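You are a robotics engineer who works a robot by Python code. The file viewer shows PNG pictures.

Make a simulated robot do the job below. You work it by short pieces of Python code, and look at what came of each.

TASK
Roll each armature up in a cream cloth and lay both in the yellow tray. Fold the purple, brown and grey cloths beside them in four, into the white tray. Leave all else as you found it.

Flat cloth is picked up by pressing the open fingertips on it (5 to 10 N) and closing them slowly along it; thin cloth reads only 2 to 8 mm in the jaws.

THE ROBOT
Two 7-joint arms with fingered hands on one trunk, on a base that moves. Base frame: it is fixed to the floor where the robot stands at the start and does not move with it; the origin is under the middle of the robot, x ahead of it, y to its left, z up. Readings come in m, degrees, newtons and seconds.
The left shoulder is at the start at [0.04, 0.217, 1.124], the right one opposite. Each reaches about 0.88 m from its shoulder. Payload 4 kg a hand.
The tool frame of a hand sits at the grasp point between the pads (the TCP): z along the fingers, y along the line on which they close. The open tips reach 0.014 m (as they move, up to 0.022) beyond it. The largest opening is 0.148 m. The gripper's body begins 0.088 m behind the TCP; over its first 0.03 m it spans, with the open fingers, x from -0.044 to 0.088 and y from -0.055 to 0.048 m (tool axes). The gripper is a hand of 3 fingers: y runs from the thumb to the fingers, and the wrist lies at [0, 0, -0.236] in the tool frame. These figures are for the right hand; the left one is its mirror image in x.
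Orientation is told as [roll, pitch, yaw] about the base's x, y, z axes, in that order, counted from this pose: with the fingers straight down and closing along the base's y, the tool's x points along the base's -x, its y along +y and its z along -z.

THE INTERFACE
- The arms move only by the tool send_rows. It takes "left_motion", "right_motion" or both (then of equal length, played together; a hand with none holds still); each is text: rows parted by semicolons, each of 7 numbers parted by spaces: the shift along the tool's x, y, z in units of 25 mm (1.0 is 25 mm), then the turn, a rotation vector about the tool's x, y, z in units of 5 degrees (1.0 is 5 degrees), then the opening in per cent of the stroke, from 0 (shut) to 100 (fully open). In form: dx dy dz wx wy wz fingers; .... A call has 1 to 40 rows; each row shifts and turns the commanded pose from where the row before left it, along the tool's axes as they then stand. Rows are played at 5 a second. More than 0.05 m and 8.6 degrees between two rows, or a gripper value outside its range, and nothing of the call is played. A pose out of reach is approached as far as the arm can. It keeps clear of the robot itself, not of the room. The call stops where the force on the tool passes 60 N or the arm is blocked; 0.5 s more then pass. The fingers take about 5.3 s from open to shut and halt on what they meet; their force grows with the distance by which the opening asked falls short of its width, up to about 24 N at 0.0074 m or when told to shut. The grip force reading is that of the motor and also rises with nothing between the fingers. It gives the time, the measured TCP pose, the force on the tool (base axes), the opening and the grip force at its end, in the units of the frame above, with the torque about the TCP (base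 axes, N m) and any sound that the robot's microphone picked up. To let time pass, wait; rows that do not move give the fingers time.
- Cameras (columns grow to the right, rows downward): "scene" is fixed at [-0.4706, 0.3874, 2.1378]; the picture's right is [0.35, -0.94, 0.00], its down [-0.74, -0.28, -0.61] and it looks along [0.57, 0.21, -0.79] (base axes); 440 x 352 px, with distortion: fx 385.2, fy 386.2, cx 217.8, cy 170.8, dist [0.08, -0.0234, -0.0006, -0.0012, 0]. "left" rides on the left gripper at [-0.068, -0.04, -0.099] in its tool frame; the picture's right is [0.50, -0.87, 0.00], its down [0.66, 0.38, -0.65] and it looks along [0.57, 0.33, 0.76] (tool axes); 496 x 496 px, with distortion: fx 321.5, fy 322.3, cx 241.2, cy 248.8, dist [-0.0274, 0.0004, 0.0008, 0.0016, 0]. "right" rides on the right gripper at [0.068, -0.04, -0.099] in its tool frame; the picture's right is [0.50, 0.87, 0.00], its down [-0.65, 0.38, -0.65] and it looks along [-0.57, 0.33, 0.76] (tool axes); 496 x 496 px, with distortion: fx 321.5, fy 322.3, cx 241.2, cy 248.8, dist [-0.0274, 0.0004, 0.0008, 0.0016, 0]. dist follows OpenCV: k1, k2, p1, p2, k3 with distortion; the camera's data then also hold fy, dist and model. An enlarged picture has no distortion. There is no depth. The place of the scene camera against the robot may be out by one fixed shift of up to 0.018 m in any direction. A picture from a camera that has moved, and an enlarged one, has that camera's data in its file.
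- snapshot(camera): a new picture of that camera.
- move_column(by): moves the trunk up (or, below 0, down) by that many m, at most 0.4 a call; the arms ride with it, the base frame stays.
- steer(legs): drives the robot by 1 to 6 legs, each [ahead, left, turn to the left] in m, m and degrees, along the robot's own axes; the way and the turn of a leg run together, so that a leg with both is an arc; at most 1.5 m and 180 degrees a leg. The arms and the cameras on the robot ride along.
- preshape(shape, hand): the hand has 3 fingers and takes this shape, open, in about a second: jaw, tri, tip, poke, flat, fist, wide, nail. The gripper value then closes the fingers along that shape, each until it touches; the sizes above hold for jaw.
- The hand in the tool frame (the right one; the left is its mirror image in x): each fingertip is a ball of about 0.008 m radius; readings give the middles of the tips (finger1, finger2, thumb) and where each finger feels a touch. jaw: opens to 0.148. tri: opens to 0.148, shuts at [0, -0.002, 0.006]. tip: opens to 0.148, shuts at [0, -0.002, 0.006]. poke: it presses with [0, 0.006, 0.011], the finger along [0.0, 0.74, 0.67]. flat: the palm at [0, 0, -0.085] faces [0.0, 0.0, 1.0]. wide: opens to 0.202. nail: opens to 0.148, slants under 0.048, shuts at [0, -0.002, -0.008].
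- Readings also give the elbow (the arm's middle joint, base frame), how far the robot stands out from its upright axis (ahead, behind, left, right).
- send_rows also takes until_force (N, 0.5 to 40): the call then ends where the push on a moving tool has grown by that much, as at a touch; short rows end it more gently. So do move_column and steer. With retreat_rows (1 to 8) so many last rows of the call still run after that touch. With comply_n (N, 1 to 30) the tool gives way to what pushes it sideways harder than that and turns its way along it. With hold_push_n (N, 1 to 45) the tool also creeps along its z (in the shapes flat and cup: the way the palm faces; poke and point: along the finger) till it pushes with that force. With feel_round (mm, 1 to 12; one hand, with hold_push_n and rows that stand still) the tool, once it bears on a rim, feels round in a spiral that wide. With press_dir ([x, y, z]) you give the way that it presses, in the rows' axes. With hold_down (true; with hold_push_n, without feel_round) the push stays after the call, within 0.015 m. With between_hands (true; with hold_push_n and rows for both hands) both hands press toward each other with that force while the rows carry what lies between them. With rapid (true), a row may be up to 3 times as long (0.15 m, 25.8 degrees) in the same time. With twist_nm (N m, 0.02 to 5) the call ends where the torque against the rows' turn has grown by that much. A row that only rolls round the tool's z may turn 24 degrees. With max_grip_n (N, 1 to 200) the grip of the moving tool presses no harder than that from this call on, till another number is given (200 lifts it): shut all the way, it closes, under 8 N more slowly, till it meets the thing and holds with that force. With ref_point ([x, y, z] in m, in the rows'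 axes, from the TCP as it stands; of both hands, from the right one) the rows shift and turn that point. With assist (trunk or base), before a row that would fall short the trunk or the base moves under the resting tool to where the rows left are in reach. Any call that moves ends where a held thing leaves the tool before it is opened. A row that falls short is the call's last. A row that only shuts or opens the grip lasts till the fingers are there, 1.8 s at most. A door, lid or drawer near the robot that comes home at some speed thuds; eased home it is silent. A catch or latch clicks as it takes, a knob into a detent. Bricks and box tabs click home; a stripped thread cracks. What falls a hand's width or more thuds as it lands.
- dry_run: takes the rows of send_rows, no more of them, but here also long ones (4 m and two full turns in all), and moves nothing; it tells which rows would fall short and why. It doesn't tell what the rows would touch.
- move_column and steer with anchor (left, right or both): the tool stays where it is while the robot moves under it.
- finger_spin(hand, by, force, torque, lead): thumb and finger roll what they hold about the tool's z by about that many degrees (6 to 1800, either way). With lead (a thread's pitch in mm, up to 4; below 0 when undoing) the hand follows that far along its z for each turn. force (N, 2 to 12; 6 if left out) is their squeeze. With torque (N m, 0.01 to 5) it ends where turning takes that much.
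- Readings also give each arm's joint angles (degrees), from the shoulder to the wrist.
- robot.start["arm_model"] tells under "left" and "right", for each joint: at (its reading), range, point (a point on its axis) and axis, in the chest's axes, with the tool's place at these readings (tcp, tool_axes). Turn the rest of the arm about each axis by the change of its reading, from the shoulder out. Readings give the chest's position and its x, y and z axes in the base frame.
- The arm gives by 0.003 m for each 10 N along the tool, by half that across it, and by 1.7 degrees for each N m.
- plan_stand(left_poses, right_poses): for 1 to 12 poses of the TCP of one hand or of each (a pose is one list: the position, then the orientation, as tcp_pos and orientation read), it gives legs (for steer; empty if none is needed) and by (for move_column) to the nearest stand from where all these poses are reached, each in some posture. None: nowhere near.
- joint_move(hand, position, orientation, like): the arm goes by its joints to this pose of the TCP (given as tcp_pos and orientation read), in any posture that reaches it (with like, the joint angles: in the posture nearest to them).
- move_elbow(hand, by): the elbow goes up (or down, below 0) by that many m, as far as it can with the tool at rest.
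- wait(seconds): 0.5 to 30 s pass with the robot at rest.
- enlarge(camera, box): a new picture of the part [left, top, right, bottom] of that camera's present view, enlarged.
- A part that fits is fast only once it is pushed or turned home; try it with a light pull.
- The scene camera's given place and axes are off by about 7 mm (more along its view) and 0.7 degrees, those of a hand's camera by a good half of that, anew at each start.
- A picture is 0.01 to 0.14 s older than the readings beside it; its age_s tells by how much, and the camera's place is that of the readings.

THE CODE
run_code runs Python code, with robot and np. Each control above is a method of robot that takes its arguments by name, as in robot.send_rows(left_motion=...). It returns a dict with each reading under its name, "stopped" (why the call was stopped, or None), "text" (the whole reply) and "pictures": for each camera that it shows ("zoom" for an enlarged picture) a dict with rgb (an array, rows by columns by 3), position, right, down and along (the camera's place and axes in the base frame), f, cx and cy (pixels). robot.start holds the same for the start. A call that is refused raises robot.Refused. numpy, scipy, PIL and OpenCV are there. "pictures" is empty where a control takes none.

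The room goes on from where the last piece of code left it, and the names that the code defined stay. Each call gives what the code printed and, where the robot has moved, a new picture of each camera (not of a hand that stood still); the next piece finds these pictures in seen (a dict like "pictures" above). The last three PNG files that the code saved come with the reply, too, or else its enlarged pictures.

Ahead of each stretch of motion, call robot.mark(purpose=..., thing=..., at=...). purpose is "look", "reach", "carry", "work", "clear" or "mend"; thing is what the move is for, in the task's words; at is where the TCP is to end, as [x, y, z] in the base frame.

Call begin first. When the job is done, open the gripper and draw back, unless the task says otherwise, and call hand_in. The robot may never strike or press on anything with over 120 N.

Request:
begin()

```text
The code runs in /workdir/runs/start0.
t: 0.0
left_tcp_pos: [0.3623, 0.5373, 0.9948]
left_orientation: [0.0, 0.2, 0.0]
left_wrist_force: [0.0, 0.0, 0.0]
left_ft_torque: [0.0, 0.0, 0.0]
left_grip_width: 0.1478
left_gripper_force: 0.0
left_shape: jaw
left_fingertips: [[-0.0707, 0.0415, 0.0063], [0.0705, 0.0408, 0.0056], [-0.0001, -0.0816, 0.0053]]
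left_joint angles: [100.0, 2.5, 80.2, 100.3, -60.5, -120.2, 26.6]
left_elbow: [0.397, 0.262, 1.192]
right_tcp_pos: [0.3796, 0.0505, 1.0017]
right_orientation: [0.0, 0.2, -0.1]
right_wrist_force: [0.0, 0.0, 0.0]
right_ft_torque: [0.0, 0.0, 0.0]
right_grip_width: 0.1478
right_gripper_force: 0.1
right_shape: jaw
right_fingertips: [[0.0705, 0.0411, 0.0053], [-0.0718, 0.0404, 0.0058], [-0.0006, -0.082, 0.0055]]
right_joint angles: [102.2, 6.4, -82.0, 105.5, -115.4, 117.6, 151.2]
right_elbow: [0.397, -0.228, 1.205]
trunk travel left (down, up): [-0.294, 0.211]
robot x, y, heading: [-0.0016, -0.0014, 0.2]
stands out: [0.47, 0.28, 0.59, 0.29]
chest position: [0.0052, 0.0016, 1.1232]
chest axes: [[1.0, 0.0, -0.0046], [0.0, 1.0, -0.0014], [0.0046, 0.0014, 1.0]]
at 0 s; pictures: scene, right, left
```

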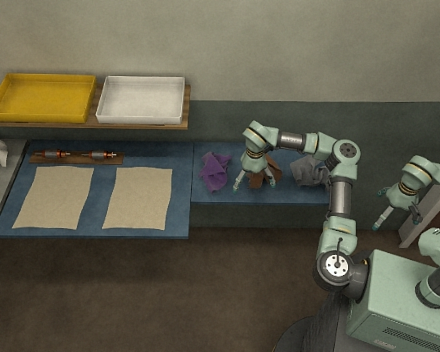

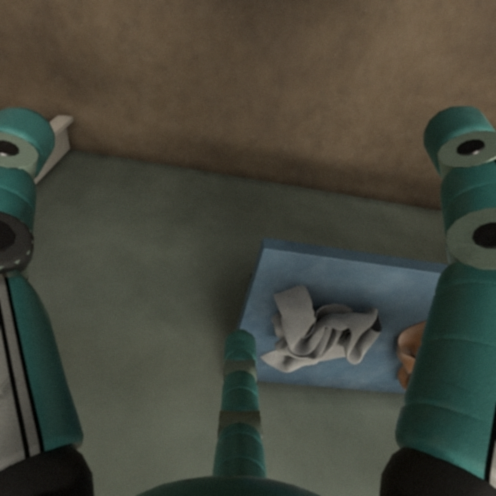

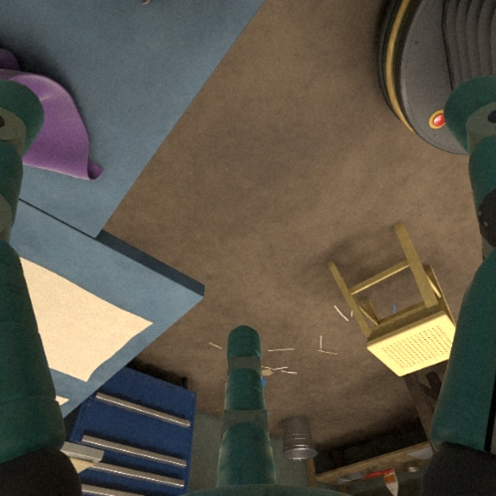

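```python
print(robot.start.keys())
for k,v in robot.start['pictures'].items():
    print(k, {a:(b if a!='rgb' else b.shape) for a,b in v.items()})
print(robot.start['arm_model'])
from PIL import Image
def sv(p,name):
    Image.fromarray(np.asarray(p['rgb']).astype('uint8')).save(name)
z1=robot.enlarge(camera='scene',box=[0,120,200,260])['pictures']['zoom']
z2=robot.enlarge(camera='scene',box=[180,120,350,230])['pictures']['zoom']
z3=robot.enlarge(camera='scene',box=[0,50,200,160])['pictures']['zoom']
for z in (z1,z2,z3): print({a:(b if a!='rgb' else b.shape) for a,b in z.items()})
sv(z1,'z1.png');sv(z2,'z2.png');sv(z3,'z3.png')
```

```text
dict_keys(['stopped', 'text', 't', 'left_tcp_pos', 'left_orientation', 'left_wrist_force', 'left_ft_torque', 'left_grip_width', 'left_gripper_force', 'left_shape', 'left_fingertips', 'left_joint angles', 'left_elbow', 'right_tcp_pos', 'right_orientation', 'right_wrist_force', 'right_ft_torque', 'right_grip_width', 'right_gripper_force', 'right_shape', 'right_fingertips', 'right_joint angles', 'right_elbow', 'trunk travel left (down, up)', 'robot x, y, heading', 'stands out', 'chest position', 'chest axes', 'pictures', 'arm_model'])
scene {'position': array([-0.4706,  0.3874,  2.1378]), 'right': array([ 0.3505, -0.9365,  0.    ]), 'down': array([-0.7421, -0.2777, -0.6101]), 'along': array([ 0.5714,  0.2139, -0.7923]), 'f': 385.2, 'cx': 217.8, 'cy': 170.8, 'fy': 386.2, 'dist': array([ 0.08  , -0.0234, -0.0006, -0.0012,  0.    ]), 'model': 'radial', 'age_s': 0.061, 'rgb': (352, 440, 3)}
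right {'position': array([0.3125, 0.0115, 1.1009]), 'right': array([-4.971e-01,  8.677e-01, -6.000e-04]), 'down': array([0.6576, 0.3771, 0.6522]), 'along': array([ 0.5661,  0.3238, -0.758 ]), 'f': 321.5, 'cx': 241.2, 'cy': 248.8, 'fy': 322.3, 'dist': array([-0.0274,  0.0004,  0.0008,  0.0016,  0.    ]), 'model': 'radial', 'age_s': 0.046, 'rgb': (496, 496, 3)}
left {'position': array([0.4316, 0.4982, 1.0937]), 'right': array([-0.5022, -0.8647,  0.0029]), 'down': array([-0.653 ,  0.3815,  0.6543]), 'along': array([-0.5669,  0.3267, -0.7563]), 'f': 321.5, 'cx': 241.2, 'cy': 248.8, 'fy': 322.3, 'dist': array([-0.0274,  0.0004,  0.0008,  0.0016,  0.    ]), 'model': 'radial', 'age_s': 0.053, 'rgb': (496, 496, 3)}
{'left': {'at': [100.03, 2.53, 80.17, 100.26, -60.51, -120.18, 26.59], 'range': [[-66.0, 170.0], [-23.0, 147.0], [-147.0, 147.0], [2.0, 144.0], [-164.0, 164.0], [-164.0, 164.0], [-172.0, 172.0]], 'point': [[0.0348, 0.1448, 0.0012], [0.0348, 0.215, 0.0013], [0.1425, 0.2198, 0.0209], [0.3916, 0.2606, 0.0714], [0.3983, 0.3525, 0.0888], [0.3516, 0.534, 0.1129], [0.352, 0.5341, 0.0579]], 'axis': [[0.0, -1.0, -0.0014], [-0.1787, -0.0014, 0.9839], [-0.9829, -0.0439, -0.1786], [-0.1687, -0.172, 0.9706], [0.2472, -0.9606, -0.1273], [0.771, -0.3891, 0.5042], [-0.0062, -0.0021, 1.0]], 'slides': [False, False, False, False, False, False, False], 'tcp': [0.3531, 0.5345, -0.1228], 'tool_axes': [[-1.0, 0.0006, -0.0062], [0.0006, 1.0, 0.0021], [0.0062, 0.0021, -1.0]]}, 'right': {'at': [102.18, 6.38, -81.96, 105.54, -115.42, 117.57, 151.24], 'range': [[-66.0, 170.0], [-23.0, 147.0], [-147.0, 147.0], [2.0, 144.0], [-164.0, 164.0], [-164.0, 164.0], [-172.0, 172.0]], 'point': [[0.0348, -0.148, 0.0008], [0.0348, -0.2182, 0.0007], [0.1411, -0.2304, 0.0241], [0.3916, -0.2293, 0.0837], [0.4038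, -0.1377, 0.0999], [0.3688, 0.047, 0.1185], [0.3691, 0.0471, 0.0635]], 'axis': [[0.0, -1.0, -0.0014], [0.2154, 0.0014, -0.9765], [0.9705, -0.1115, 0.2139], [-0.2285, -0.1404, 0.9634], [-0.1855, 0.9777, 0.0985], [-0.7553, 0.419, -0.5039], [0.0066, 0.0029, -1.0]], 'slides': [False, False, False, False, False, False, False], 'tcp': [0.3703, 0.0477, -0.1171], 'tool_axes': [[-1.0, 0.0013, -0.0066], [0.0013, 1.0, 0.0029], [0.0066, 0.0029, -1.0]]}}
{'position': array([-0.4706,  0.3874,  2.1378]), 'right': array([ 0.3505, -0.9365,  0.    ]), 'down': array([-0.7421, -0.2777, -0.6101]), 'along': array([ 0.5714,  0.2139, -0.7923]), 'f': 869.3, 'cx': 479.8, 'cy': 132.4, 'age_s': 0.061, 'rgb': (351, 440, 3)}
{'position': array([-0.4706,  0.3874,  2.1378]), 'right': array([ 0.3505, -0.9365,  0.    ]), 'down': array([-0.7421, -0.2777, -0.6101]), 'along': array([ 0.5714,  0.2139, -0.7923]), 'f': 1002.9, 'cx': 98.3, 'cy': 164.4, 'age_s': 0.061, 'rgb': (351, 440, 3)}
{'position': array([-0.4706,  0.3874,  2.1378]), 'right': array([ 0.3505, -0.9365,  0.    ]), 'down': array([-0.7421, -0.2777, -0.6101]), 'along': array([ 0.5714,  0.2139, -0.7923]), 'f': 868.9, 'cx': 479.6, 'cy': 321.8, 'age_s': 0.061, 'rgb': (351, 440, 3)}
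at 0 s; pictures: z1.png, z2.png, z3.png
```

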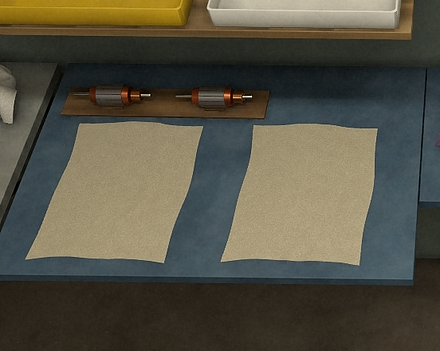

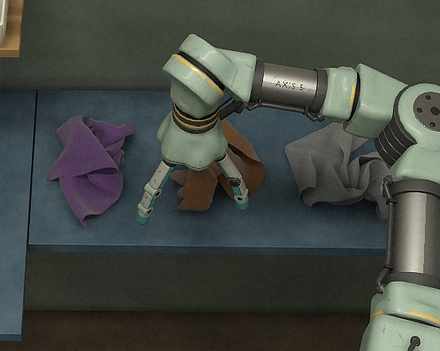

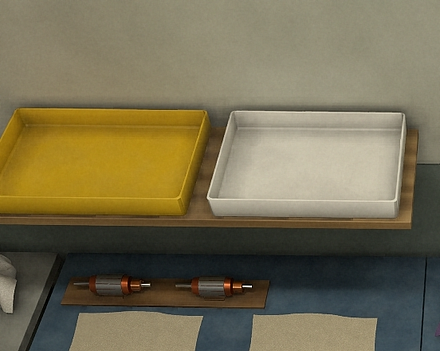

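```python
import cv2
from scipy.spatial.transform import Rotation as Rot
def ray(p,u,v):
    f=p['f']; fy=p.get('fy',f)
    if 'dist' in p and p['dist'] is not None:
        K=np.array([[f,0,p['cx']],[0,fy,p['cy']],[0,0,1]])
        x,y=cv2.undistortPoints(np.array([[[u,v]]],float),K,np.array(p['dist'],float))[0,0]
    else:
        x,y=(u-p['cx'])/f,(v-p['cy'])/fy
    d=np.array(p['along'])+x*np.array(p['right'])+y*np.array(p['down'])
    return np.array(p['position']),d/np.linalg.norm(d)
def onz(p,u,v,z):
    o,d=ray(p,u,v); return o+d*(z-o[2])/d[2]
def proj(p,P):
    P=np.atleast_2d(np.array(P,float))-np.array(p['position'])
    x=P@p['right']/(P@p['along']); y=P@p['down']/(P@p['along'])
    if 'dist' in p and p['dist'] is not None:
        k1,k2,p1,p2,k3=p['dist']; r2=x*x+y*y
        s=1+k1*r2+k2*r2*r2+k3*r2**3
        x,y=x*s+2*p1*x*y+p2*(r2+2*x*x), y*s+p1*(r2+2*y*y)+2*p2*x*y
    return np.c_[p['f']*x+p['cx'],p.get('fy',p['f'])*y+p['cy']]
def tri(obs):
    A=np.zeros((3,3));b=np.zeros(3)
    rs=[ray(*o) for o in obs]
    for o,d in rs:
        M=np.eye(3)-np.outer(d,d);A+=M;b+=M@o
    P=np.linalg.solve(A,b)
    return P,[np.linalg.norm(np.cross(P-o,d)) for o,d in rs]
def big(p,name,s=2,box=None,grid=None):
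    im=Image.fromarray(np.asarray(p['rgb']).astype('uint8'))
    if box: im=im.crop(box)
    im=im.resize((int(im.width*s),int(im.height*s)),Image.LANCZOS); im.save(name)
S0=robot.start['pictures']
np.set_printoptions(precision=4,suppress=True)
big(S0['scene'],'a.png',2.5)
big(S0['left'],'b.png',2)
big(S0['right'],'c.png',2)
```

```text
at 0 s; pictures: a.png, b.png, c.png
```

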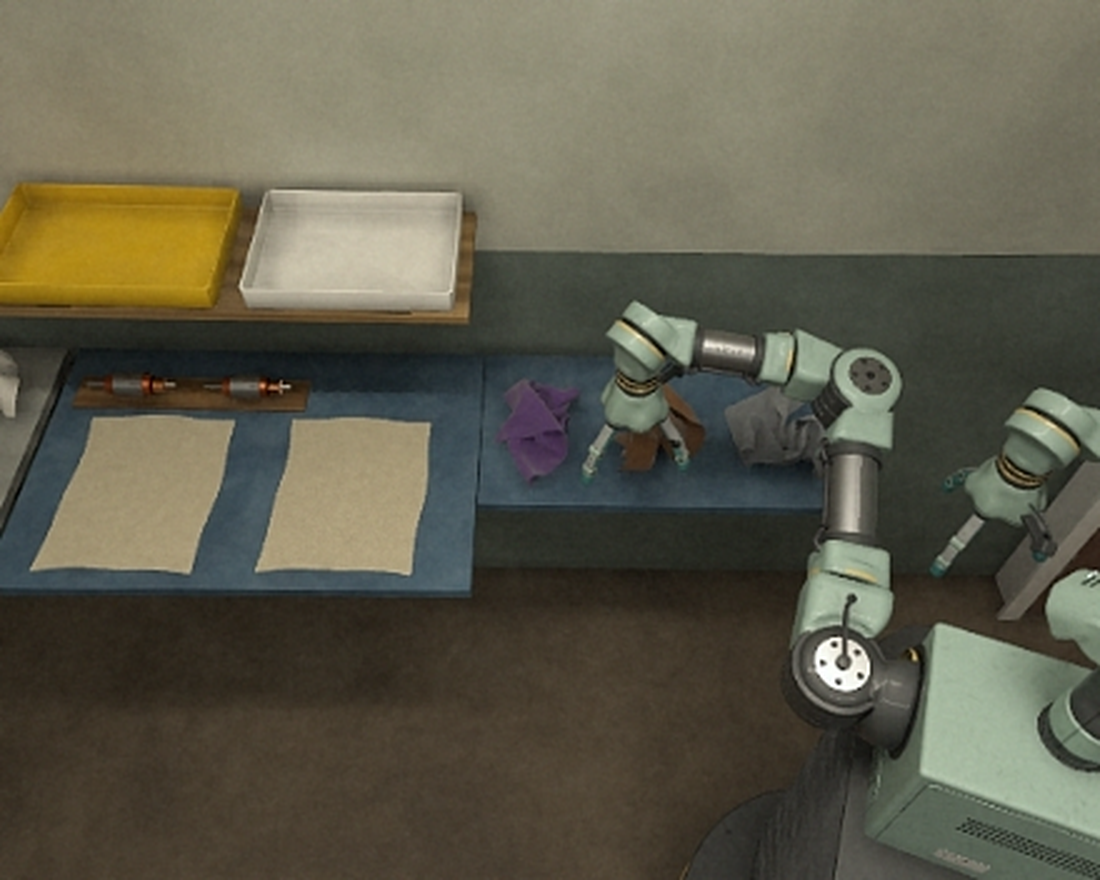

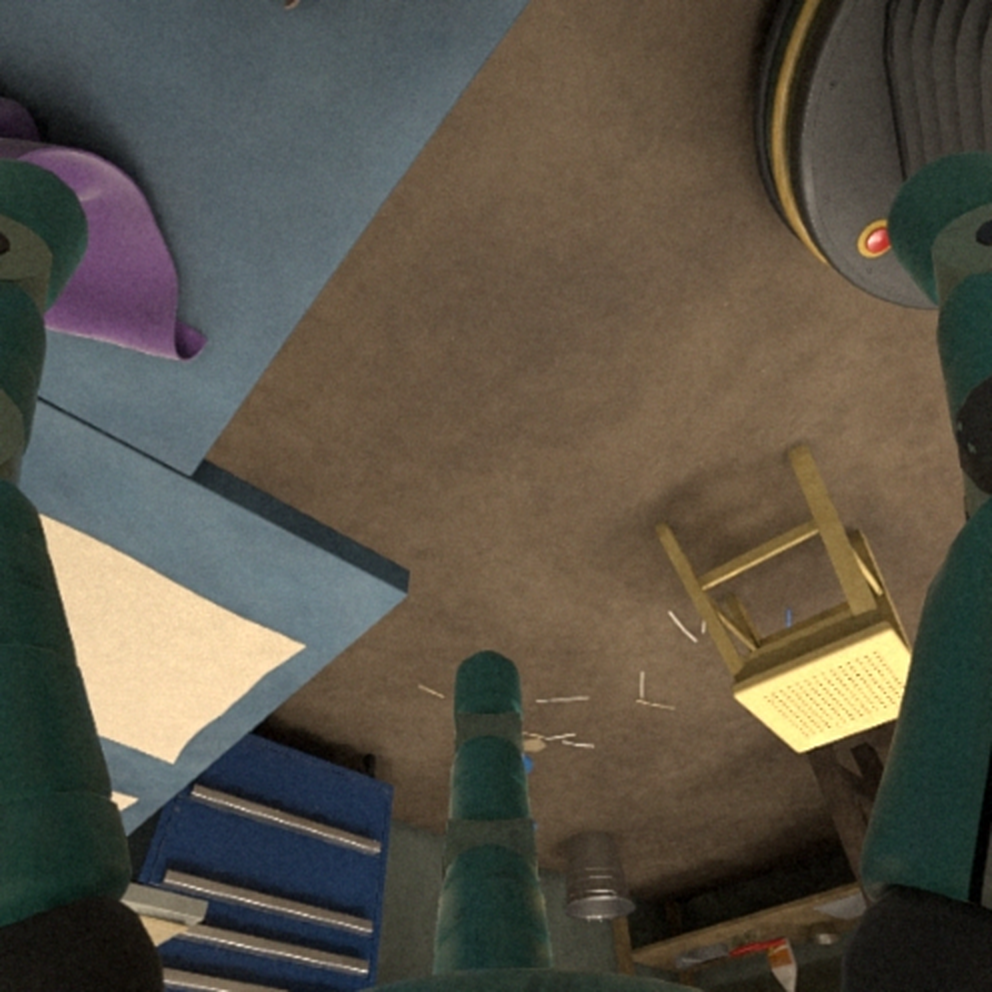

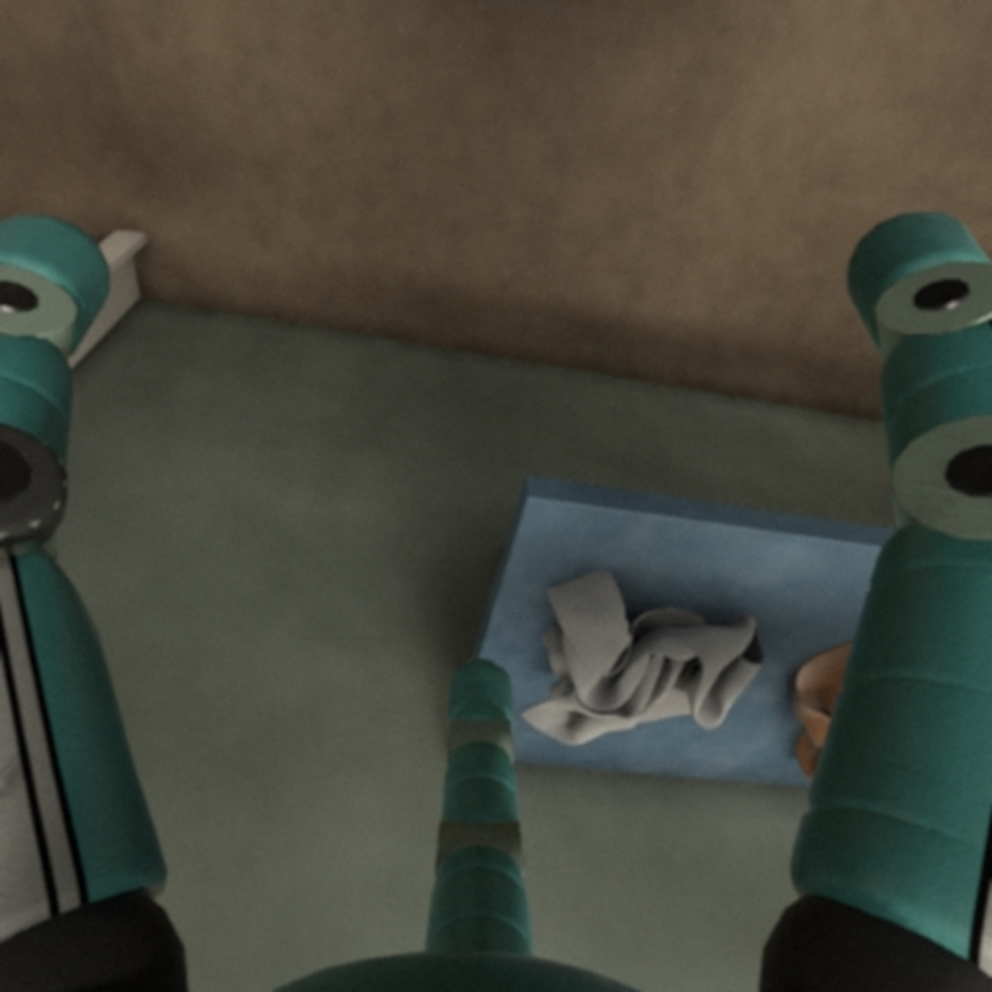

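```python
sc,lf,rt=S0['scene'],S0['left'],S0['right']
def c(u,v,s): return ((u+0.5)/s-0.5,(v+0.5)/s-0.5)
for a,b in [((471,591),(408,594)),((411,575),(306,647)),((256,572),(173,764)),((477,504),(192,475)),((191,574),(137,798))]:
    print(tri([(sc,*c(*a,2.5)),(lf,*c(*b,2))]))
```

```text
(array([0.1538, 0.7344, 0.792 ]), [np.float64(0.012596454997491775), np.float64(0.012596454997491738)])
(array([0.1449, 0.8353, 0.7945]), [np.float64(0.010708664027593138), np.float64(0.010708664027593228)])
(array([0.0667, 1.0667, 0.7967]), [np.float64(0.007142169427619475), np.float64(0.007142169427619747)])
(array([0.3088, 0.7943, 0.7813]), [np.float64(0.011193854962336497), np.float64(0.011193854962336302)])
(array([0.031 , 1.1608, 0.7949]), [np.float64(0.005775982357293619), np.float64(0.005775982357293736)])
at 0 s; pictures: none, as the robot has not moved
```

```python
pts={'tblFR':(471,591),'tblFL':(0,589),'junc':(477,504),'tblBR':(484,358),'tblBL':(72,350),'sideFR':(820,506),
'c1':(91,417),'c1b':(236,420),'c1c':(191,574),'c1d':(31,570),'c2':(292,419),'c2b':(431,423),'c2c':(411,575),'c2d':(256,572),
'arm1':(127,384),'arm2':(245,386),'purple':(538,425),'brown':(660,430),'grey':(775,425)}
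for k,v in pts.items(): print(k,onz(sc,*c(*v,2.5),0.79))
def R_of(o): # rpy -> matrix
    return Rot.from_euler('xyz',o,degrees=True).as_matrix()@np.diag([-1,1,-1])
for h in ('left','right'):
    R=R_of(robot.start[h+'_orientation']); T=np.array(robot.start[h+'_tcp_pos'])
    tips=T+np.array(robot.start[h+'_fingertips'])@R.T
    print(h,tips,(proj(sc,tips)+.5)*2.5)
print(onz(rt,*c(527,497,2),0.79),onz(rt,*c(879,545,2),0.79),onz(rt,*c(516,762,2),0.79),onz(rt,*c(805,783,2),0.79))
print(onz(lf,*c(525,0,2),0.79),onz(lf,*c(192,475,2),0.79),onz(lf,*c(408,594,2),0.79),onz(lf,*c(130,835,2),0.79))
zz=robot.enlarge(camera='scene',box=[215,150,295,214])['pictures']['zoom']; sv(zz,'a.png')
zz2=robot.enlarge(camera='scene',box=[360,175,440,239])['pictures']['zoom']; sv(zz2,'b.png')
zz3=robot.enlarge(camera='scene',box=[25,130,130,200])['pictures']['zoom']; big(zz3,'c.png',2)
```

```text
tblFR [0.1607 0.7473 0.79  ]
tblFL [-0.0824  1.4234  0.79  ]
junc [0.3121 0.8016 0.79  ]
tblBR [0.615  0.9159 0.79  ]
tblBL [0.3643 1.632  0.79  ]
sideFR [0.5081 0.2686 0.79  ]
c1 [0.2447 1.504  0.79  ]
c1b [0.3265 1.2674 0.79  ]
c1c [0.0374 1.169  0.79  ]
c1d [-0.0397  1.4019  0.79  ]
c2 [0.3627 1.1773 0.79  ]
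c2b [0.4404 0.9444 0.79  ]
c2c [0.1537 0.8469 0.79  ]
c2d [0.0748 1.0767 0.79  ]
arm1 [0.3301 1.4915 0.79  ]
arm2 [0.3999 1.2938 0.79  ]
purple [0.5027 0.7654 0.79  ]
brown [0.5676 0.5602 0.79  ]
grey [0.6491 0.3738 0.79  ]
left [[0.433  0.5788 0.9883]
 [0.2918 0.5781 0.9894]
 [0.3624 0.4557 0.9895]] [[635.9554 413.5326]
 [607.3297 485.3024]
 [702.7901 472.0631]]
right [[ 0.3092  0.0917  0.9966]
 [ 0.4514  0.0908  0.9956]
 [ 0.38   -0.0315  0.9962]] [[ 963.2898  580.1378]
 [ 974.2889  496.0515]
 [1066.9869  565.5887]]
[0.5299 0.1682 0.79  ] [0.4462 0.4008 0.79  ] [0.8268 0.3435 0.79  ] [0.7171 0.6305 0.79  ]
[0.4111 0.4909 0.79  ] [0.3095 0.7731 0.79  ] [0.1526 0.7214 0.79  ] [-0.0368  1.248   0.79  ]
at 0 s; pictures: a.png, b.png, c.png
```

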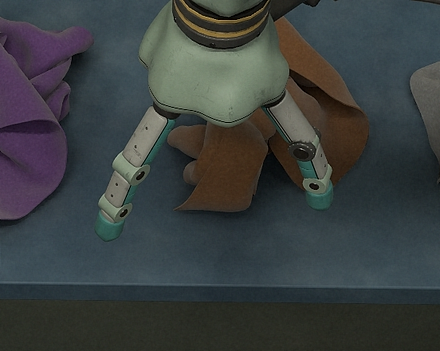

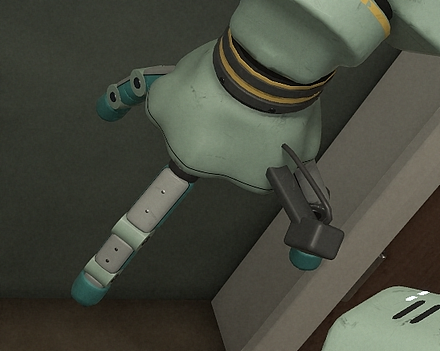

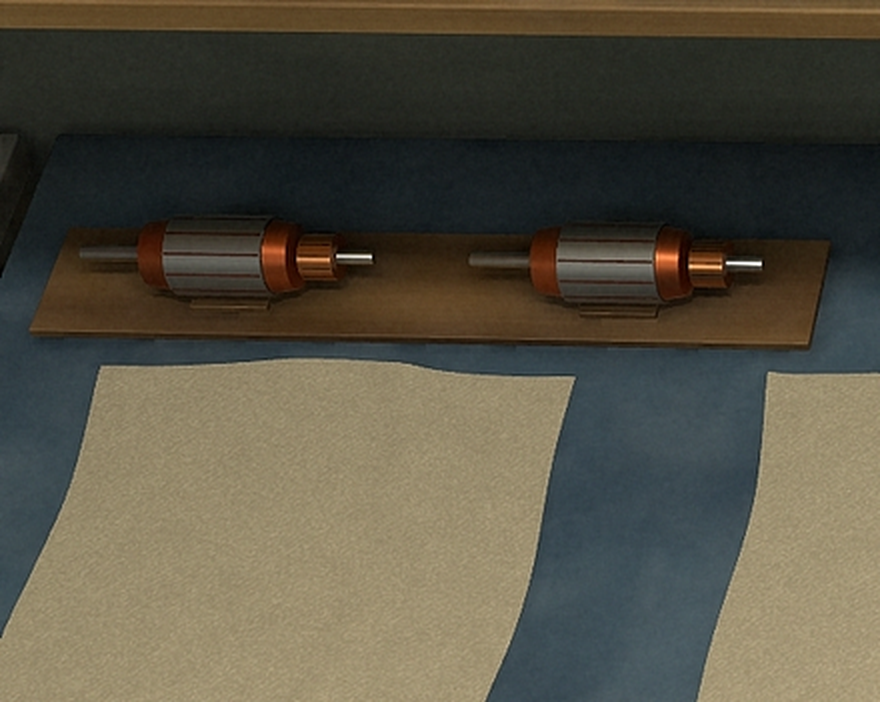

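```python
from scipy.optimize import least_squares
tipsW={}
for h in ('left','right'):
    R=R_of(robot.start[h+'_orientation']); T=np.array(robot.start[h+'_tcp_pos'])
    tipsW[h]=T+np.array(robot.start[h+'_fingertips'])@R.T
CAL=[(zz,(109,228),tipsW['left'][1]),(zz,(319,197),tipsW['left'][2]),(zz2,(87,291),tipsW['right'][0]),(zz2,(110,109),tipsW['right'][1]),(zz2,(305,257),tipsW['right'][2])]
def adj(p,x):
    q=dict(p); Rm=Rot.from_rotvec(x[3:6]).as_matrix()
    q['position']=np.array(p['position'])+x[:3]
    for k in ('right','down','along'): q[k]=Rm@np.array(p[k])
    return q
pairs=[((471,591),(408,594)),((411,575),(306,647)),((256,572),(173,764)),((477,504),(192,475)),((191,574),(137,798))]
def res(x):
    r=[]
    for p,uv,P in CAL: r+=list((proj(adj(p,x),P)[0]-uv)/p['f']*385/0.5)
    for a,b in pairs:
        P=onz(lf,*c(*b,2),x[6]); r+=list((proj(adj(sc,x),P)[0]-c(*a,2.5))/1.5)
    r+=list(x[:3]/0.012)+list(x[3:6]/0.012)
    return r
s=least_squares(res,np.r_[np.zeros(6),0.79]); XS=s.x; print(XS,np.round(s.fun,1))
scA=adj(sc,XS); zt=XS[6]
P={k:onz(scA,*c(*v,2.5),zt) for k,v in pts.items()}
d=P['tblFL']-P['tblFR']; print(np.degrees(np.arctan2(d[1],d[0]))-90)
d=P['tblBR']-P['tblFR']; print(np.degrees(np.arctan2(d[1],d[0])))
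d=P['tblBL']-P['tblBR']; print(np.degrees(np.arctan2(d[1],d[0]))-90)
```

```text
[-0.0041 -0.0101  0.0052 -0.0083 -0.0004 -0.0122  0.8007] [ 0.2  0.1 -0.8  0.4  0.2 -0.1  0.8  0.2 -0.4 -0.2  0.7 -0.6 -0.   0.
 -0.9  0.2  1.  -0.5 -0.3 -0.3 -0.3 -0.8  0.4 -0.7 -0.  -1. ]
19.31675525319794
19.655244369846397
18.99675199516186
at 0 s; pictures: none, as the robot has not moved
```

```python
TH=np.radians(19.3)
RB=Rot.from_euler('z',TH).as_matrix()   # bench->base
def B(P): return np.asarray(P)@RB       # base->bench
def W(P): return np.asarray(P)@RB.T     # bench->base
for k,v in P.items(): print(k,B(v))
def onu(p,u,v,U):
    o,d=ray(p,u,v); o=B(o); d=B(d); return o+d*(U-o[0])/d[0]
zs=robot.enlarge(camera='scene',box=[130,65,210,145])['pictures']['zoom']; big(zs,'a.png',2)
zs2=robot.enlarge(camera='scene',box=[0,65,110,145])['pictures']['zoom']; big(zs2,'b.png',2)
Uw=B(P['tblBR'])[0]
print('shelf back',onu(scA,*c(477,213,2.5),Uw))
print('wall floor', B(onz(scA,*c(600,570,2.5),0)),B(onz(scA,*c(990,577,2.5),0)))
```

```text
tblFR [0.3855 0.6238 0.8007]
tblFL [0.3852 1.3344 0.8007]
junc [0.545  0.623  0.8007]
tblBR [0.866  0.6268 0.8007]
tblBL [0.87   1.3762 0.8007]
sideFR [0.5498 0.0572 0.8007]
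c1 [0.7163 1.2984 0.8007]
c1b [0.7138 1.0515 0.8007]
c1c [0.4117 1.0581 0.8007]
c1d [0.4177 1.3001 0.8007]
c2 [0.7176 0.9556 0.8007]
c2b [0.7126 0.7126 0.8007]
c2c [0.4123 0.7191 0.8007]
c2d [0.4157 0.9597 0.8007]
arm1 [0.7916 1.2579 0.8007]
arm2 [0.791  1.0511 0.8007]
purple [0.711  0.5245 0.8007]
brown [0.7032 0.3104 0.8007]
grey [0.7172 0.108  0.8007]
shelf back [0.866  0.6228 1.1412]
wall floor [0.8708 0.369  0.    ] [ 0.8696 -0.5974  0.    ]
at 0 s; pictures: a.png, b.png
```

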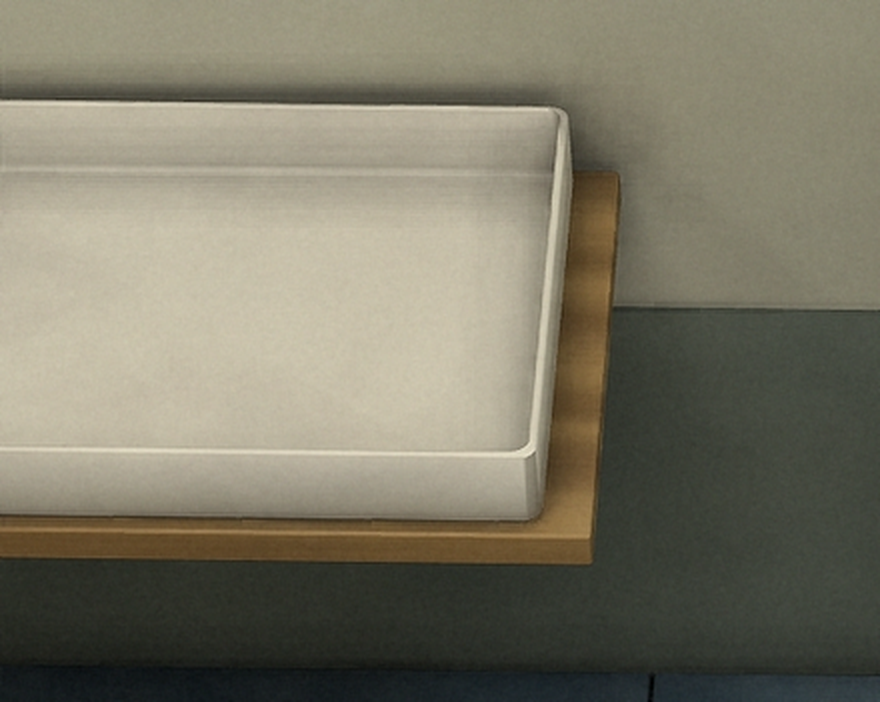

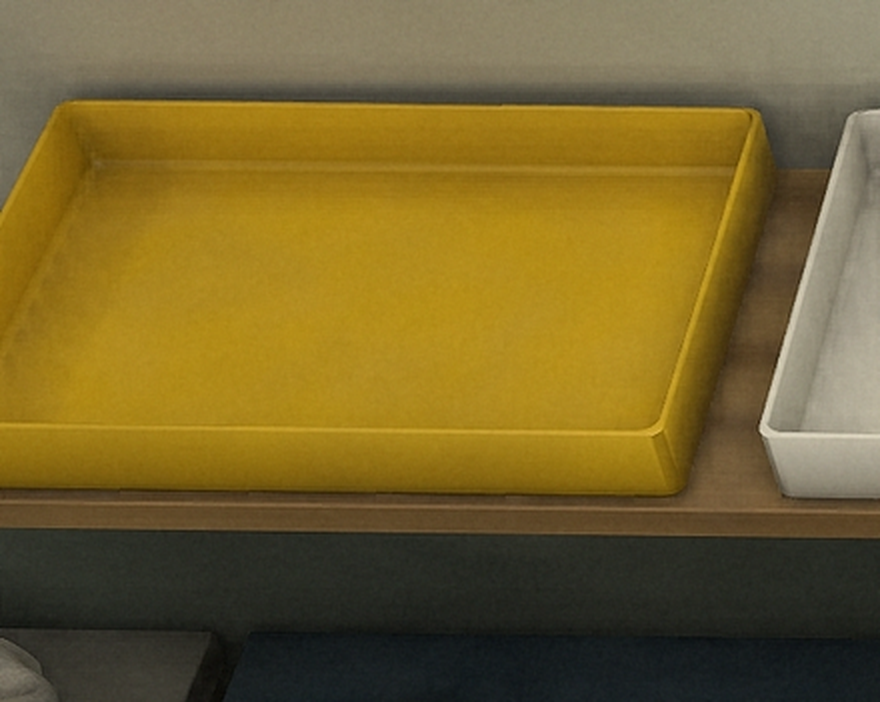

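```python
zsA=adj(zs,XS); zs2A=adj(zs2,XS)
sb=onu(zsA,*c(619,173,2),0.868); print(sb); zsH=sb[2]
sf=B(onz(zsA,*c(592,537,2),zsH)); print('front',sf, onu(zsA,*c(592,563,2),sf[0]))
b=B(onz(zsA,*c(535,520,2),zsH)); print('tray bottom front',b)
t=onu(zsA,*c(530,453,2),b[0]-0.004); print('tray top',t); zr=t[2]
print(B(onz(zsA,*c(565,108,2),zr)))
for uv in [(66,102),(755,111),(660,431),(0,424),(852,113),(762,432)]: print(B(onz(zs2A,*c(*uv,2),zr)))
z3A=adj(zz3,XS)
for uv in [(30,333),(810,345),(829,242),(68,230)]: print('board',B(onz(z3A,*c(*uv,2),0.807)))
for uv in [(80,253),(140,255),(163,256),(262,257),(298,257),(337,258),(374,258),(470,260),(531,262),(558,262),(657,263),(690,264),(725,265),(762,265),(212,215),(212,297)]: print('arm',uv,B(onz(z3A,*c(*uv,2),0.83)))
print(B(robot.start['left_tcp_pos']),B(robot.start['right_tcp_pos']))
```

```text
[0.868  0.6236 1.14  ]
front [0.6436 0.6229 1.14  ] [0.6436 0.6237 1.1248]
tray bottom front [0.6527 0.6467 1.14  ]
tray top [0.6487 0.6455 1.182 ]
[0.8606 0.6447 1.182 ]
[0.8596 1.3033 1.182 ]
[0.8592 0.9837 1.182 ]
[0.6493 0.9818 1.182 ]
[0.6487 1.2612 1.182 ]
[0.8586 0.9386 1.182 ]
[0.6494 0.9386 1.182 ]
board [0.7314 1.332  0.807 ]
board [0.7297 0.9333 0.807 ]
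board [0.7985 0.9343 0.807 ]
board [0.8004 1.333  0.807 ]
arm (80, 253) [0.7658 1.3082 0.83  ]
arm (140, 255) [0.765  1.2773 0.83  ]
arm (163, 256) [0.7645 1.2654 0.83  ]
arm (262, 257) [0.7646 1.2148 0.83  ]
arm (298, 257) [0.7649 1.1964 0.83  ]
arm (337, 258) [0.7646 1.1764 0.83  ]
arm (374, 258) [0.7649 1.1576 0.83  ]
arm (470, 260) [0.7643 1.1083 0.83  ]
arm (531, 262) [0.7635 1.077  0.83  ]
arm (558, 262) [0.7637 1.0632 0.83  ]
arm (657, 263) [0.7638 1.0126 0.83  ]
arm (690, 264) [0.7634 0.9957 0.83  ]
arm (725, 265) [0.763  0.9777 0.83  ]
arm (762, 265) [0.7633 0.9588 0.83  ]
arm (212, 215) [0.7924 1.2478 0.83  ]
arm (212, 297) [0.7379 1.2332 0.83  ]
[0.5195 0.3874 0.9948] [ 0.375  -0.0778  1.0017]
at 0 s; pictures: none, as the robot has not moved
```

```python
lib='''
import numpy as np
from scipy.spatial.transform import Rotation as Rot
from scipy.optimize import least_squares
def fk(AM,h,q):
    m=AM[h]; R=np.eye(3); t=np.zeros(3); pts=[];axs=[]
    for i in range(7):
        a=np.array(m['axis'][i]); a=a/np.linalg.norm(a); p=np.array(m['point'][i])
        pts.append(R@p+t); axs.append(R@a)
        Ri=Rot.from_rotvec(a*np.radians(q[i]-m['at'][i])).as_matrix()
        t=R@(p-Ri@p)+t; R=R@Ri
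    U,_,Vt=np.linalg.svd(np.array(m['tool_axes']).T)
    return R@np.array(m['tcp'])+t, R@(U@Vt), np.array(pts), np.array(axs)
'''
exec(lib)
AM=robot.start['arm_model']
for h in ('left','right'):
    for q in ([0,0,0,0,0,0,0],[0,0,0,90,0,0,0],[30,30,0,90,0,0,0],[30,30,30,90,0,0,0],[30,30,0,90,0,90,0]):
        p,R,pts_,ax=fk(AM,h,q); print(h,q,'tcp',p,'elb',pts_[3],'wr',pts_[5],'x',R[:,0],'y',R[:,1],'z',R[:,2])
for uv in [(800,448),(663,527),(370,770),(250,730),(418,686),(670,612)]: print(uv,B(onz(lf,*c(*uv,2),0)))
z=robot.enlarge(camera='left',box=[40,360,220,496])['pictures']['zoom']; big(z,'a.png',1.5)
zw=robot.enlarge(camera='scene',box=[225,110,305,174])['pictures']['zoom']; big(zw,'b.png',2)
zw2=robot.enlarge(camera='scene',box=[360,140,440,204])['pictures']['zoom']; big(zw2,'c.png',2)
```

```text
left [0, 0, 0, 0, 0, 0, 0] tcp [ 0.0389  0.2162 -0.8774] elb [ 0.0666  0.2155 -0.3638] wr [ 0.0378  0.2159 -0.6417] x [0.0002 1.     0.0014] y [ 1.     -0.0002  0.0045] z [ 0.0045  0.0014 -1.    ]
left [0, 0, 0, 90, 0, 0, 0] tcp [ 0.5802  0.2155 -0.3914] elb [ 0.0666  0.2155 -0.3638] wr [ 0.3445  0.2155 -0.3925] x [0.     1.     0.0015] y [-0.0045 -0.0015  1.    ] z [ 1.     -0.      0.0045]
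left [30, 30, 0, 90, 0, 0, 0] tcp [ 0.6768  0.4126 -0.0201] elb [ 0.2202  0.398  -0.2565] wr [ 0.4732  0.4128 -0.1389] x [-0.252   0.8654  0.4332] y [-0.4364 -0.5011  0.7473] z [ 0.8638 -0.0007  0.5039]
left [30, 30, 30, 90, 0, 0, 0] tcp [0.5454 0.6479 0.0609] elb [ 0.2129  0.411  -0.252 ] wr [ 0.3988  0.546  -0.093 ] x [-0.6501  0.7498  0.1232] y [-0.4364 -0.5011  0.7473] z [0.622  0.4321 0.6529]
left [30, 30, 0, 90, 0, 90, 0] tcp [0.4093 0.3988 0.0876] elb [ 0.2202  0.398  -0.2565] wr [ 0.4732  0.4128 -0.1389] x [0.4034 0.8992 0.1692] y [-0.874   0.4335 -0.2197] z [-0.2709 -0.0593  0.9608]
right [0, 0, 0, 0, 0, 0, 0] tcp [ 0.039  -0.217  -0.8779] elb [ 0.0665 -0.2177 -0.3644] wr [ 0.0378 -0.2173 -0.6423] x [0.0001 1.     0.0013] y [ 1.     -0.0001  0.0045] z [ 0.0045  0.0013 -1.    ]
right [0, 0, 0, 90, 0, 0, 0] tcp [ 0.5801 -0.2177 -0.3919] elb [ 0.0665 -0.2177 -0.3644] wr [ 0.3445 -0.2177 -0.3931] x [0.0001 1.     0.0014] y [-0.0045 -0.0014  1.    ] z [ 1.     -0.0001  0.0045]
right [30, 30, 0, 90, 0, 0, 0] tcp [ 0.6766 -0.4157 -0.0212] elb [ 0.2202 -0.4005 -0.2576] wr [ 0.4732 -0.4156 -0.1401] x [ 0.252   0.8666 -0.4307] y [-0.4364  0.499   0.7487] z [ 0.8638 -0.0008  0.5039]
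right [30, 30, 30, 90, 0, 0, 0] tcp [ 0.5452 -0.6512  0.0591] elb [ 0.2129 -0.4135 -0.2532] wr [ 0.3988 -0.549  -0.0946] x [ 0.6501  0.7501 -0.121 ] y [-0.4364  0.499   0.7487] z [ 0.622  -0.434   0.6517]
right [30, 30, 0, 90, 0, 90, 0] tcp [ 0.4092 -0.4024  0.0863] elb [ 0.2202 -0.4005 -0.2576] wr [ 0.4732 -0.4156 -0.1401] x [-0.4034  0.8997 -0.1668] y [-0.874  -0.4328 -0.2209] z [-0.271   0.0567  0.9609]
(800, 448) [-0.466   0.5019  0.    ]
(663, 527) [-0.4251  0.8386  0.    ]
(370, 770) [-0.5699  2.2781  0.    ]
(250, 730) [-0.1155  2.3079  0.    ]
(418, 686) [-0.3821  1.7392  0.    ]
(670, 612) [-0.685   1.0255  0.    ]
at 0 s; pictures: a.png, b.png, c.png
```

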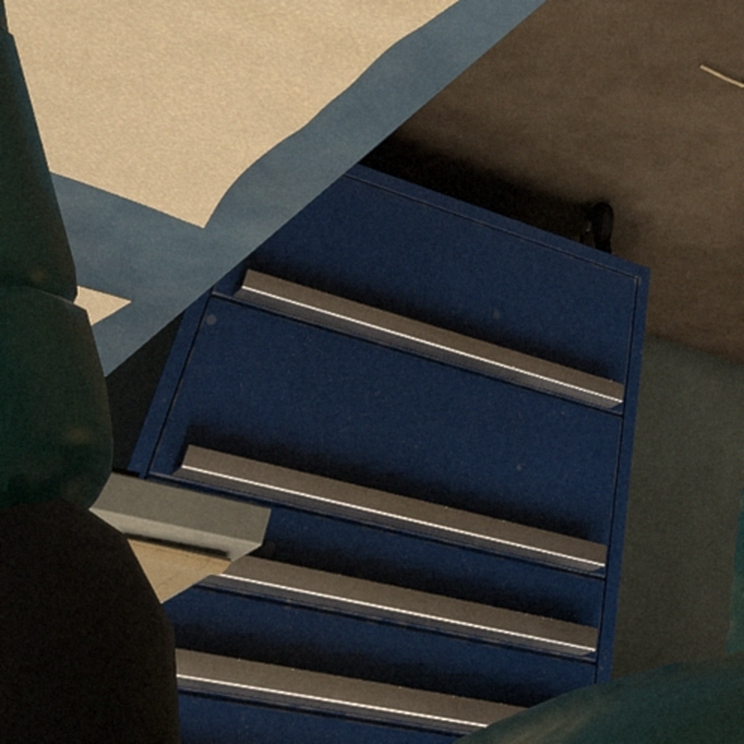

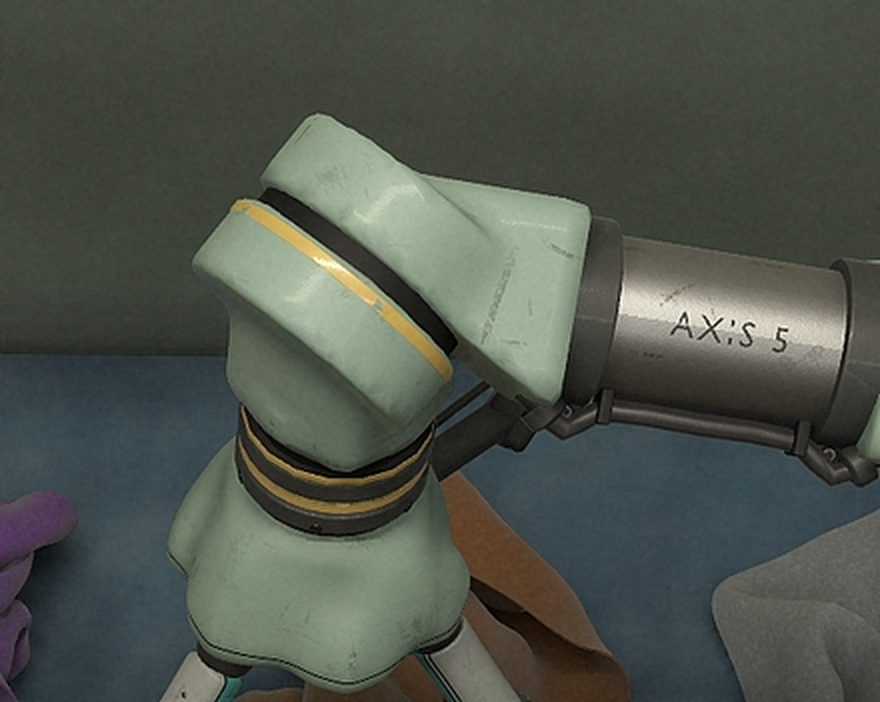

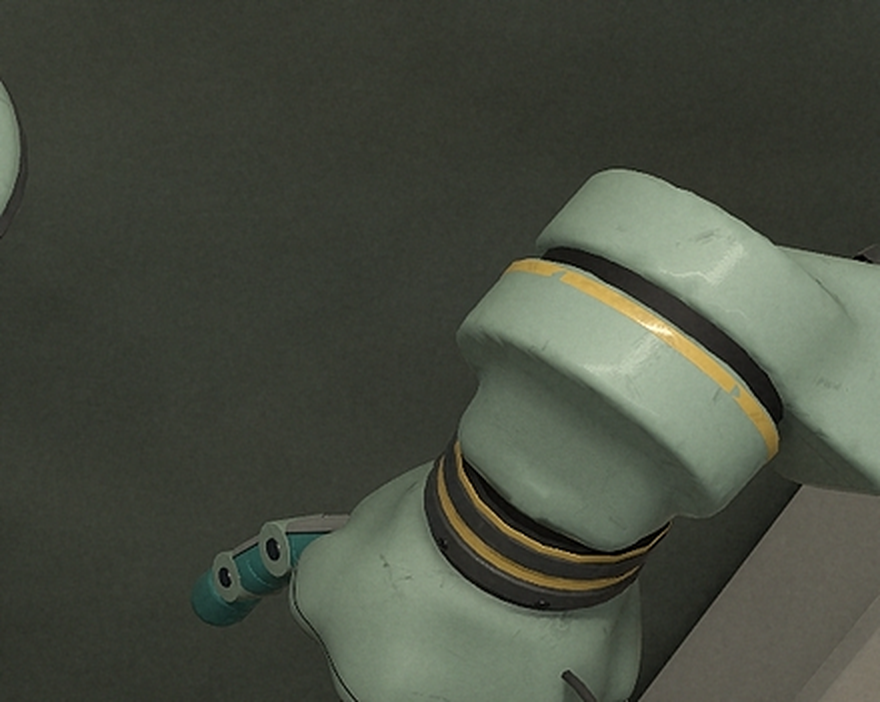

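```python
def O(yaw,fwd=0,side=0):
    """tool rotation in the bench frame: yaw about z, then fingers tilted toward +u by fwd, toward +w by side"""
    return Rot.from_euler('x',side,degrees=True).as_matrix()@Rot.from_euler('y',-fwd,degrees=True).as_matrix()@R_of([0,0,yaw])
def ik(h,p,R,q0,chest,elbz=None,wq=0.002):
    lo,hi=np.array(AM[h]['range']).T
    def f(q):
        pp,RR,pts_,ax=fk(AM,h,q)
        r=list((pp+chest-p)*10)+list(Rot.from_matrix(RR@R.T).as_rotvec()*3)+list(np.radians(q-q0)*wq)
        if elbz is not None: r.append((pts_[3][2]+chest[2]-elbz)*1)
        return r
    s=least_squares(f,np.clip(q0,lo+1,hi-1),bounds=(lo,hi))
    pp,RR,pts_,ax=fk(AM,h,s.x)
    return s.x,np.linalg.norm(pp+chest-p),pts_[3]+chest,pts_[5]+chest
for zc in (1.123,1.25):
  ch=np.array([0.09,1.007,zc])
  print('chest',ch)
  for name,h,p,R in [('armL','left',[0.76,1.24,0.84],O(-150,25)),('placeL','left',[0.53,1.18,0.84],O(-150,0)),('pinL','left',[0.44,1.275,0.815],O(-135)),('pinR','right',[0.44,1.08,0.815],O(-45)),('rollR','right',[0.53,1.18,0.85],O(-30,70)),('rollL','left',[0.53,1.18,0.85],O(-150,70)),('tray','left',[0.75,1.14,1.18],O(-150,10))]:
    for ez in (0.95,1.05,1.15,1.25):
        q,e,el,wr=ik(h,np.array(p),R,np.array([30,50,-50,90,60,-110,40.]),ch,ez)
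        print(name,ez,np.round(q),round(e,3),el.round(2),wr.round(2))
```

```text
chest [0.09  1.007 1.123]
armL 0.95 [  55.   22.  -34.   78.   72. -115.    4.] 0.0 [0.42 1.34 0.95] [0.66 1.24 1.05]
armL 1.05 [ 75.  34. -77.  78.  86. -88.  10.] 0.0 [0.43 1.4  1.05] [0.66 1.24 1.05]
armL 1.15 [  97.   32. -117.   78.   96.  -60.    9.] 0.0 [0.45 1.39 1.15] [0.66 1.24 1.05]
armL 1.25 [ 110.   22. -147.   78.  110.  -37.    2.] 0.0 [0.46 1.34 1.22] [0.66 1.24 1.05]
placeL 0.95 [  55.   32.  -49.  113.  142. -164.   79.] 0.0 [0.4  1.4  0.95] [0.53 1.18 1.08]
placeL 1.05 [  74.   40.  -78.  113.  120. -119.   52.] 0.0 [0.41 1.43 1.05] [0.53 1.18 1.08]
placeL 1.15 [  96.   39. -109.  113.  115.  -89.   40.] 0.0 [0.43 1.43 1.15] [0.53 1.18 1.08]
placeL 1.25 [ 116.   28. -138.  113.  117.  -58.   27.] 0.0 [0.43 1.38 1.25] [0.53 1.18 1.08]
pinL 0.95 [  39.   51.  -40.  132.  132. -149.   80.] 0.0 [0.3  1.49 0.95] [0.44 1.27 1.05]
pinL 1.05 [  67.   60.  -77.  132.  113. -112.   61.] 0.0 [0.32 1.53 1.05] [0.44 1.27 1.05]
pinL 1.15 [ 100.   58. -121.  132.  104.  -83.   53.] 0.0 [0.34 1.52 1.15] [0.44 1.28 1.05]
pinL 1.25 [ 118.   47. -147.  132.   98.  -60.   49.] 0.0 [0.37 1.48 1.23] [0.44 1.27 1.05]
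pinR 0.95 [  60.   -0.  -72.  107.  127. -151.  115.] 0.0 [0.45 0.82 0.95] [0.44 1.08 1.05]
pinR 1.05 [  78.    2.  -92.  107.  115. -111.   96.] 0.0 [0.48 0.8  1.05] [0.44 1.08 1.05]
pinR 1.15 [  95.   -1. -110.  107.  113.  -82.   86.] 0.0 [0.49 0.82 1.15] [0.44 1.08 1.05]
pinR 1.25 [ 114.  -12. -130.  107.  119.  -49.   71.] 0.0 [0.46 0.88 1.25] [0.44 1.08 1.05]
rollR 0.95 [  60.  -17. -105.   98.   63. -157.  110.] 0.0 [0.42 0.92 0.95] [0.31 1.18 0.93]
rollR 1.05 [  77.  -23. -118.   98.   81. -151.  127.] 0.0 [0.44 0.96 1.04] [0.31 1.18 0.93]
rollR 1.15 [  78.  -23. -119.   98.   81. -149.  127.] 0.002 [0.44 0.96 1.04] [0.31 1.18 0.93]
rollR 1.25 [  79.  -23. -119.   99.   81. -148.  127.] 0.004 [0.44 0.96 1.05] [0.31 1.18 0.93]
rollL 0.95 [  53.   44. -102.  144.   20. -127.   79.] 0.0 [0.35 1.46 0.95] [0.31 1.18 0.93]
rollL 1.05 [  80.   32. -137.  144.   44. -148.  124.] 0.0 [0.44 1.4  1.05] [0.31 1.18 0.93]
rollL 1.15 [  87.   24. -147.  144.   55. -155.  142.] 0.001 [0.46 1.36 1.08] [0.31 1.18 0.93]
rollL 1.25 [  87.   24. -147.  144.   55. -154.  141.] 0.002 [0.46 1.36 1.08] [0.31 1.18 0.93]
tray 0.95 [ 106.   -8.    4.   24.   71. -164.   21.] 0.009 [0.46 1.17 1.25] [0.7  1.14 1.41]
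tray 1.05 [ 106.   -8.    2.   23.   72. -163.   21.] 0.009 [0.46 1.17 1.25] [0.7  1.14 1.41]
tray 1.15 [ 108.   -8.    2.   19.   65. -156.   14.] 0.008 [0.46 1.18 1.27] [0.7  1.14 1.41]
tray 1.25 [ 110.   -7.    2.   13.   60. -148.    7.] 0.007 [0.45 1.18 1.28] [0.7  1.14 1.41]
chest [0.09  1.007 1.25 ]
armL 0.95 [  41.    1.    1.   67.   32. -100.  -31.] 0.0 [0.39 1.23 1.  ] [0.66 1.24 1.05]
armL 1.05 [ 50.  24. -47.  67.  62. -86.  -6.] 0.0 [0.4  1.35 1.05] [0.66 1.24 1.05]
armL 1.15 [ 72.  30. -96.  67.  78. -61.   5.] 0.0 [0.44 1.38 1.15] [0.66 1.24 1.05]
armL 1.25 [  93.   19. -147.   67.   98.  -28.    6.] 0.0 [0.48 1.32 1.25] [0.66 1.24 1.05]
placeL 0.95 [  31.   20.  -33.  105.  111. -164.   55.] 0.0 [0.32 1.33 0.97] [0.53 1.18 1.08]
placeL 1.05 [  48.   34.  -63.  105.  100. -122.   42.] 0.0 [0.37 1.41 1.05] [0.53 1.18 1.08]
placeL 1.15 [ 71.  38. -97. 105.  98. -91.  38.] 0.0 [0.41 1.42 1.15] [0.53 1.18 1.08]
placeL 1.25 [  93.   30. -130.  105.   98.  -61.   34.] 0.0 [0.45 1.38 1.25] [0.53 1.18 1.08]
pinL 0.95 [  12.   32.  -20.  121.  106. -157.   58.] 0.0 [0.22 1.41 0.95] [0.44 1.27 1.05]
pinL 1.05 [  31.   52.  -54.  121.   93. -115.   50.] 0.0 [0.27 1.49 1.05] [0.44 1.28 1.05]
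pinL 1.15 [ 64.  57. -99. 121.  86. -86.  50.] 0.0 [0.33 1.51 1.15] [0.44 1.28 1.05]
pinL 1.25 [  94.   45. -143.  121.   77.  -55.   55.] 0.0 [0.4  1.47 1.25] [0.44 1.28 1.05]
pinR 0.95 [  31.   -5.  -58.   98.   96. -159.   92.] 0.0 [0.33 0.85 0.95] [0.44 1.08 1.05]
pinR 1.05 [  56.    3.  -89.   98.   95. -115.   86.] 0.0 [0.43 0.8  1.05] [0.44 1.08 1.05]
pinR 1.15 [  75.   -1. -112.   98.   96.  -84.   83.] 0.0 [0.48 0.82 1.15] [0.44 1.08 1.05]
pinR 1.25 [  93.  -12. -135.   98.  101.  -52.   79.] 0.0 [0.48 0.89 1.25] [0.44 1.08 1.05]
rollR 0.95 [  30.  -13.  -91.   79.   -3. -112.   66.] 0.0 [0.3  0.9  0.95] [0.31 1.18 0.93]
rollR 1.05 [  56.  -21. -123.   79.   46. -130.  108.] 0.0 [0.39 0.94 1.05] [0.31 1.18 0.93]
rollR 1.15 [  60.  -23. -128.   79.   53. -130.  113.] 0.001 [0.4  0.95 1.07] [0.31 1.18 0.93]
rollR 1.25 [  60.  -23. -129.   80.   54. -130.  114.] 0.002 [0.4  0.95 1.07] [0.31 1.18 0.93]
rollL 0.95 [  6.  38. -59. 122. -21. -78.  41.] 0.0 [0.17 1.42 0.95] [0.31 1.18 0.93]
rollL 1.05 [  51.   39. -118.  122.    4. -116.   92.] 0.0 [0.35 1.43 1.05] [0.31 1.18 0.93]
rollL 1.15 [  69.   24. -147.  122.   31. -138.  130.] 0.0 [0.44 1.35 1.11] [0.31 1.18 0.93]
rollL 1.25 [  70.   24. -147.  122.   31. -137.  130.] 0.001 [0.44 1.35 1.11] [0.31 1.18 0.93]
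tray 0.95 [  87.    4.  -33.   51.  113. -164.   40.] 0.003 [0.49 1.23 1.26] [0.71 1.14 1.41]
tray 1.05 [  87.    4.  -33.   50.  113. -164.   39.] 0.002 [0.49 1.23 1.26] [0.71 1.14 1.41]
tray 1.15 [  87.    4.  -33.   49.  113. -164.   39.] 0.001 [0.49 1.23 1.26] [0.71 1.14 1.41]
tray 1.25 [  87.    4.  -33.   49.  112. -164.   39.] 0.0 [0.49 1.23 1.26] [0.71 1.14 1.41]
at 0 s; pictures: none, as the robot has not moved
```

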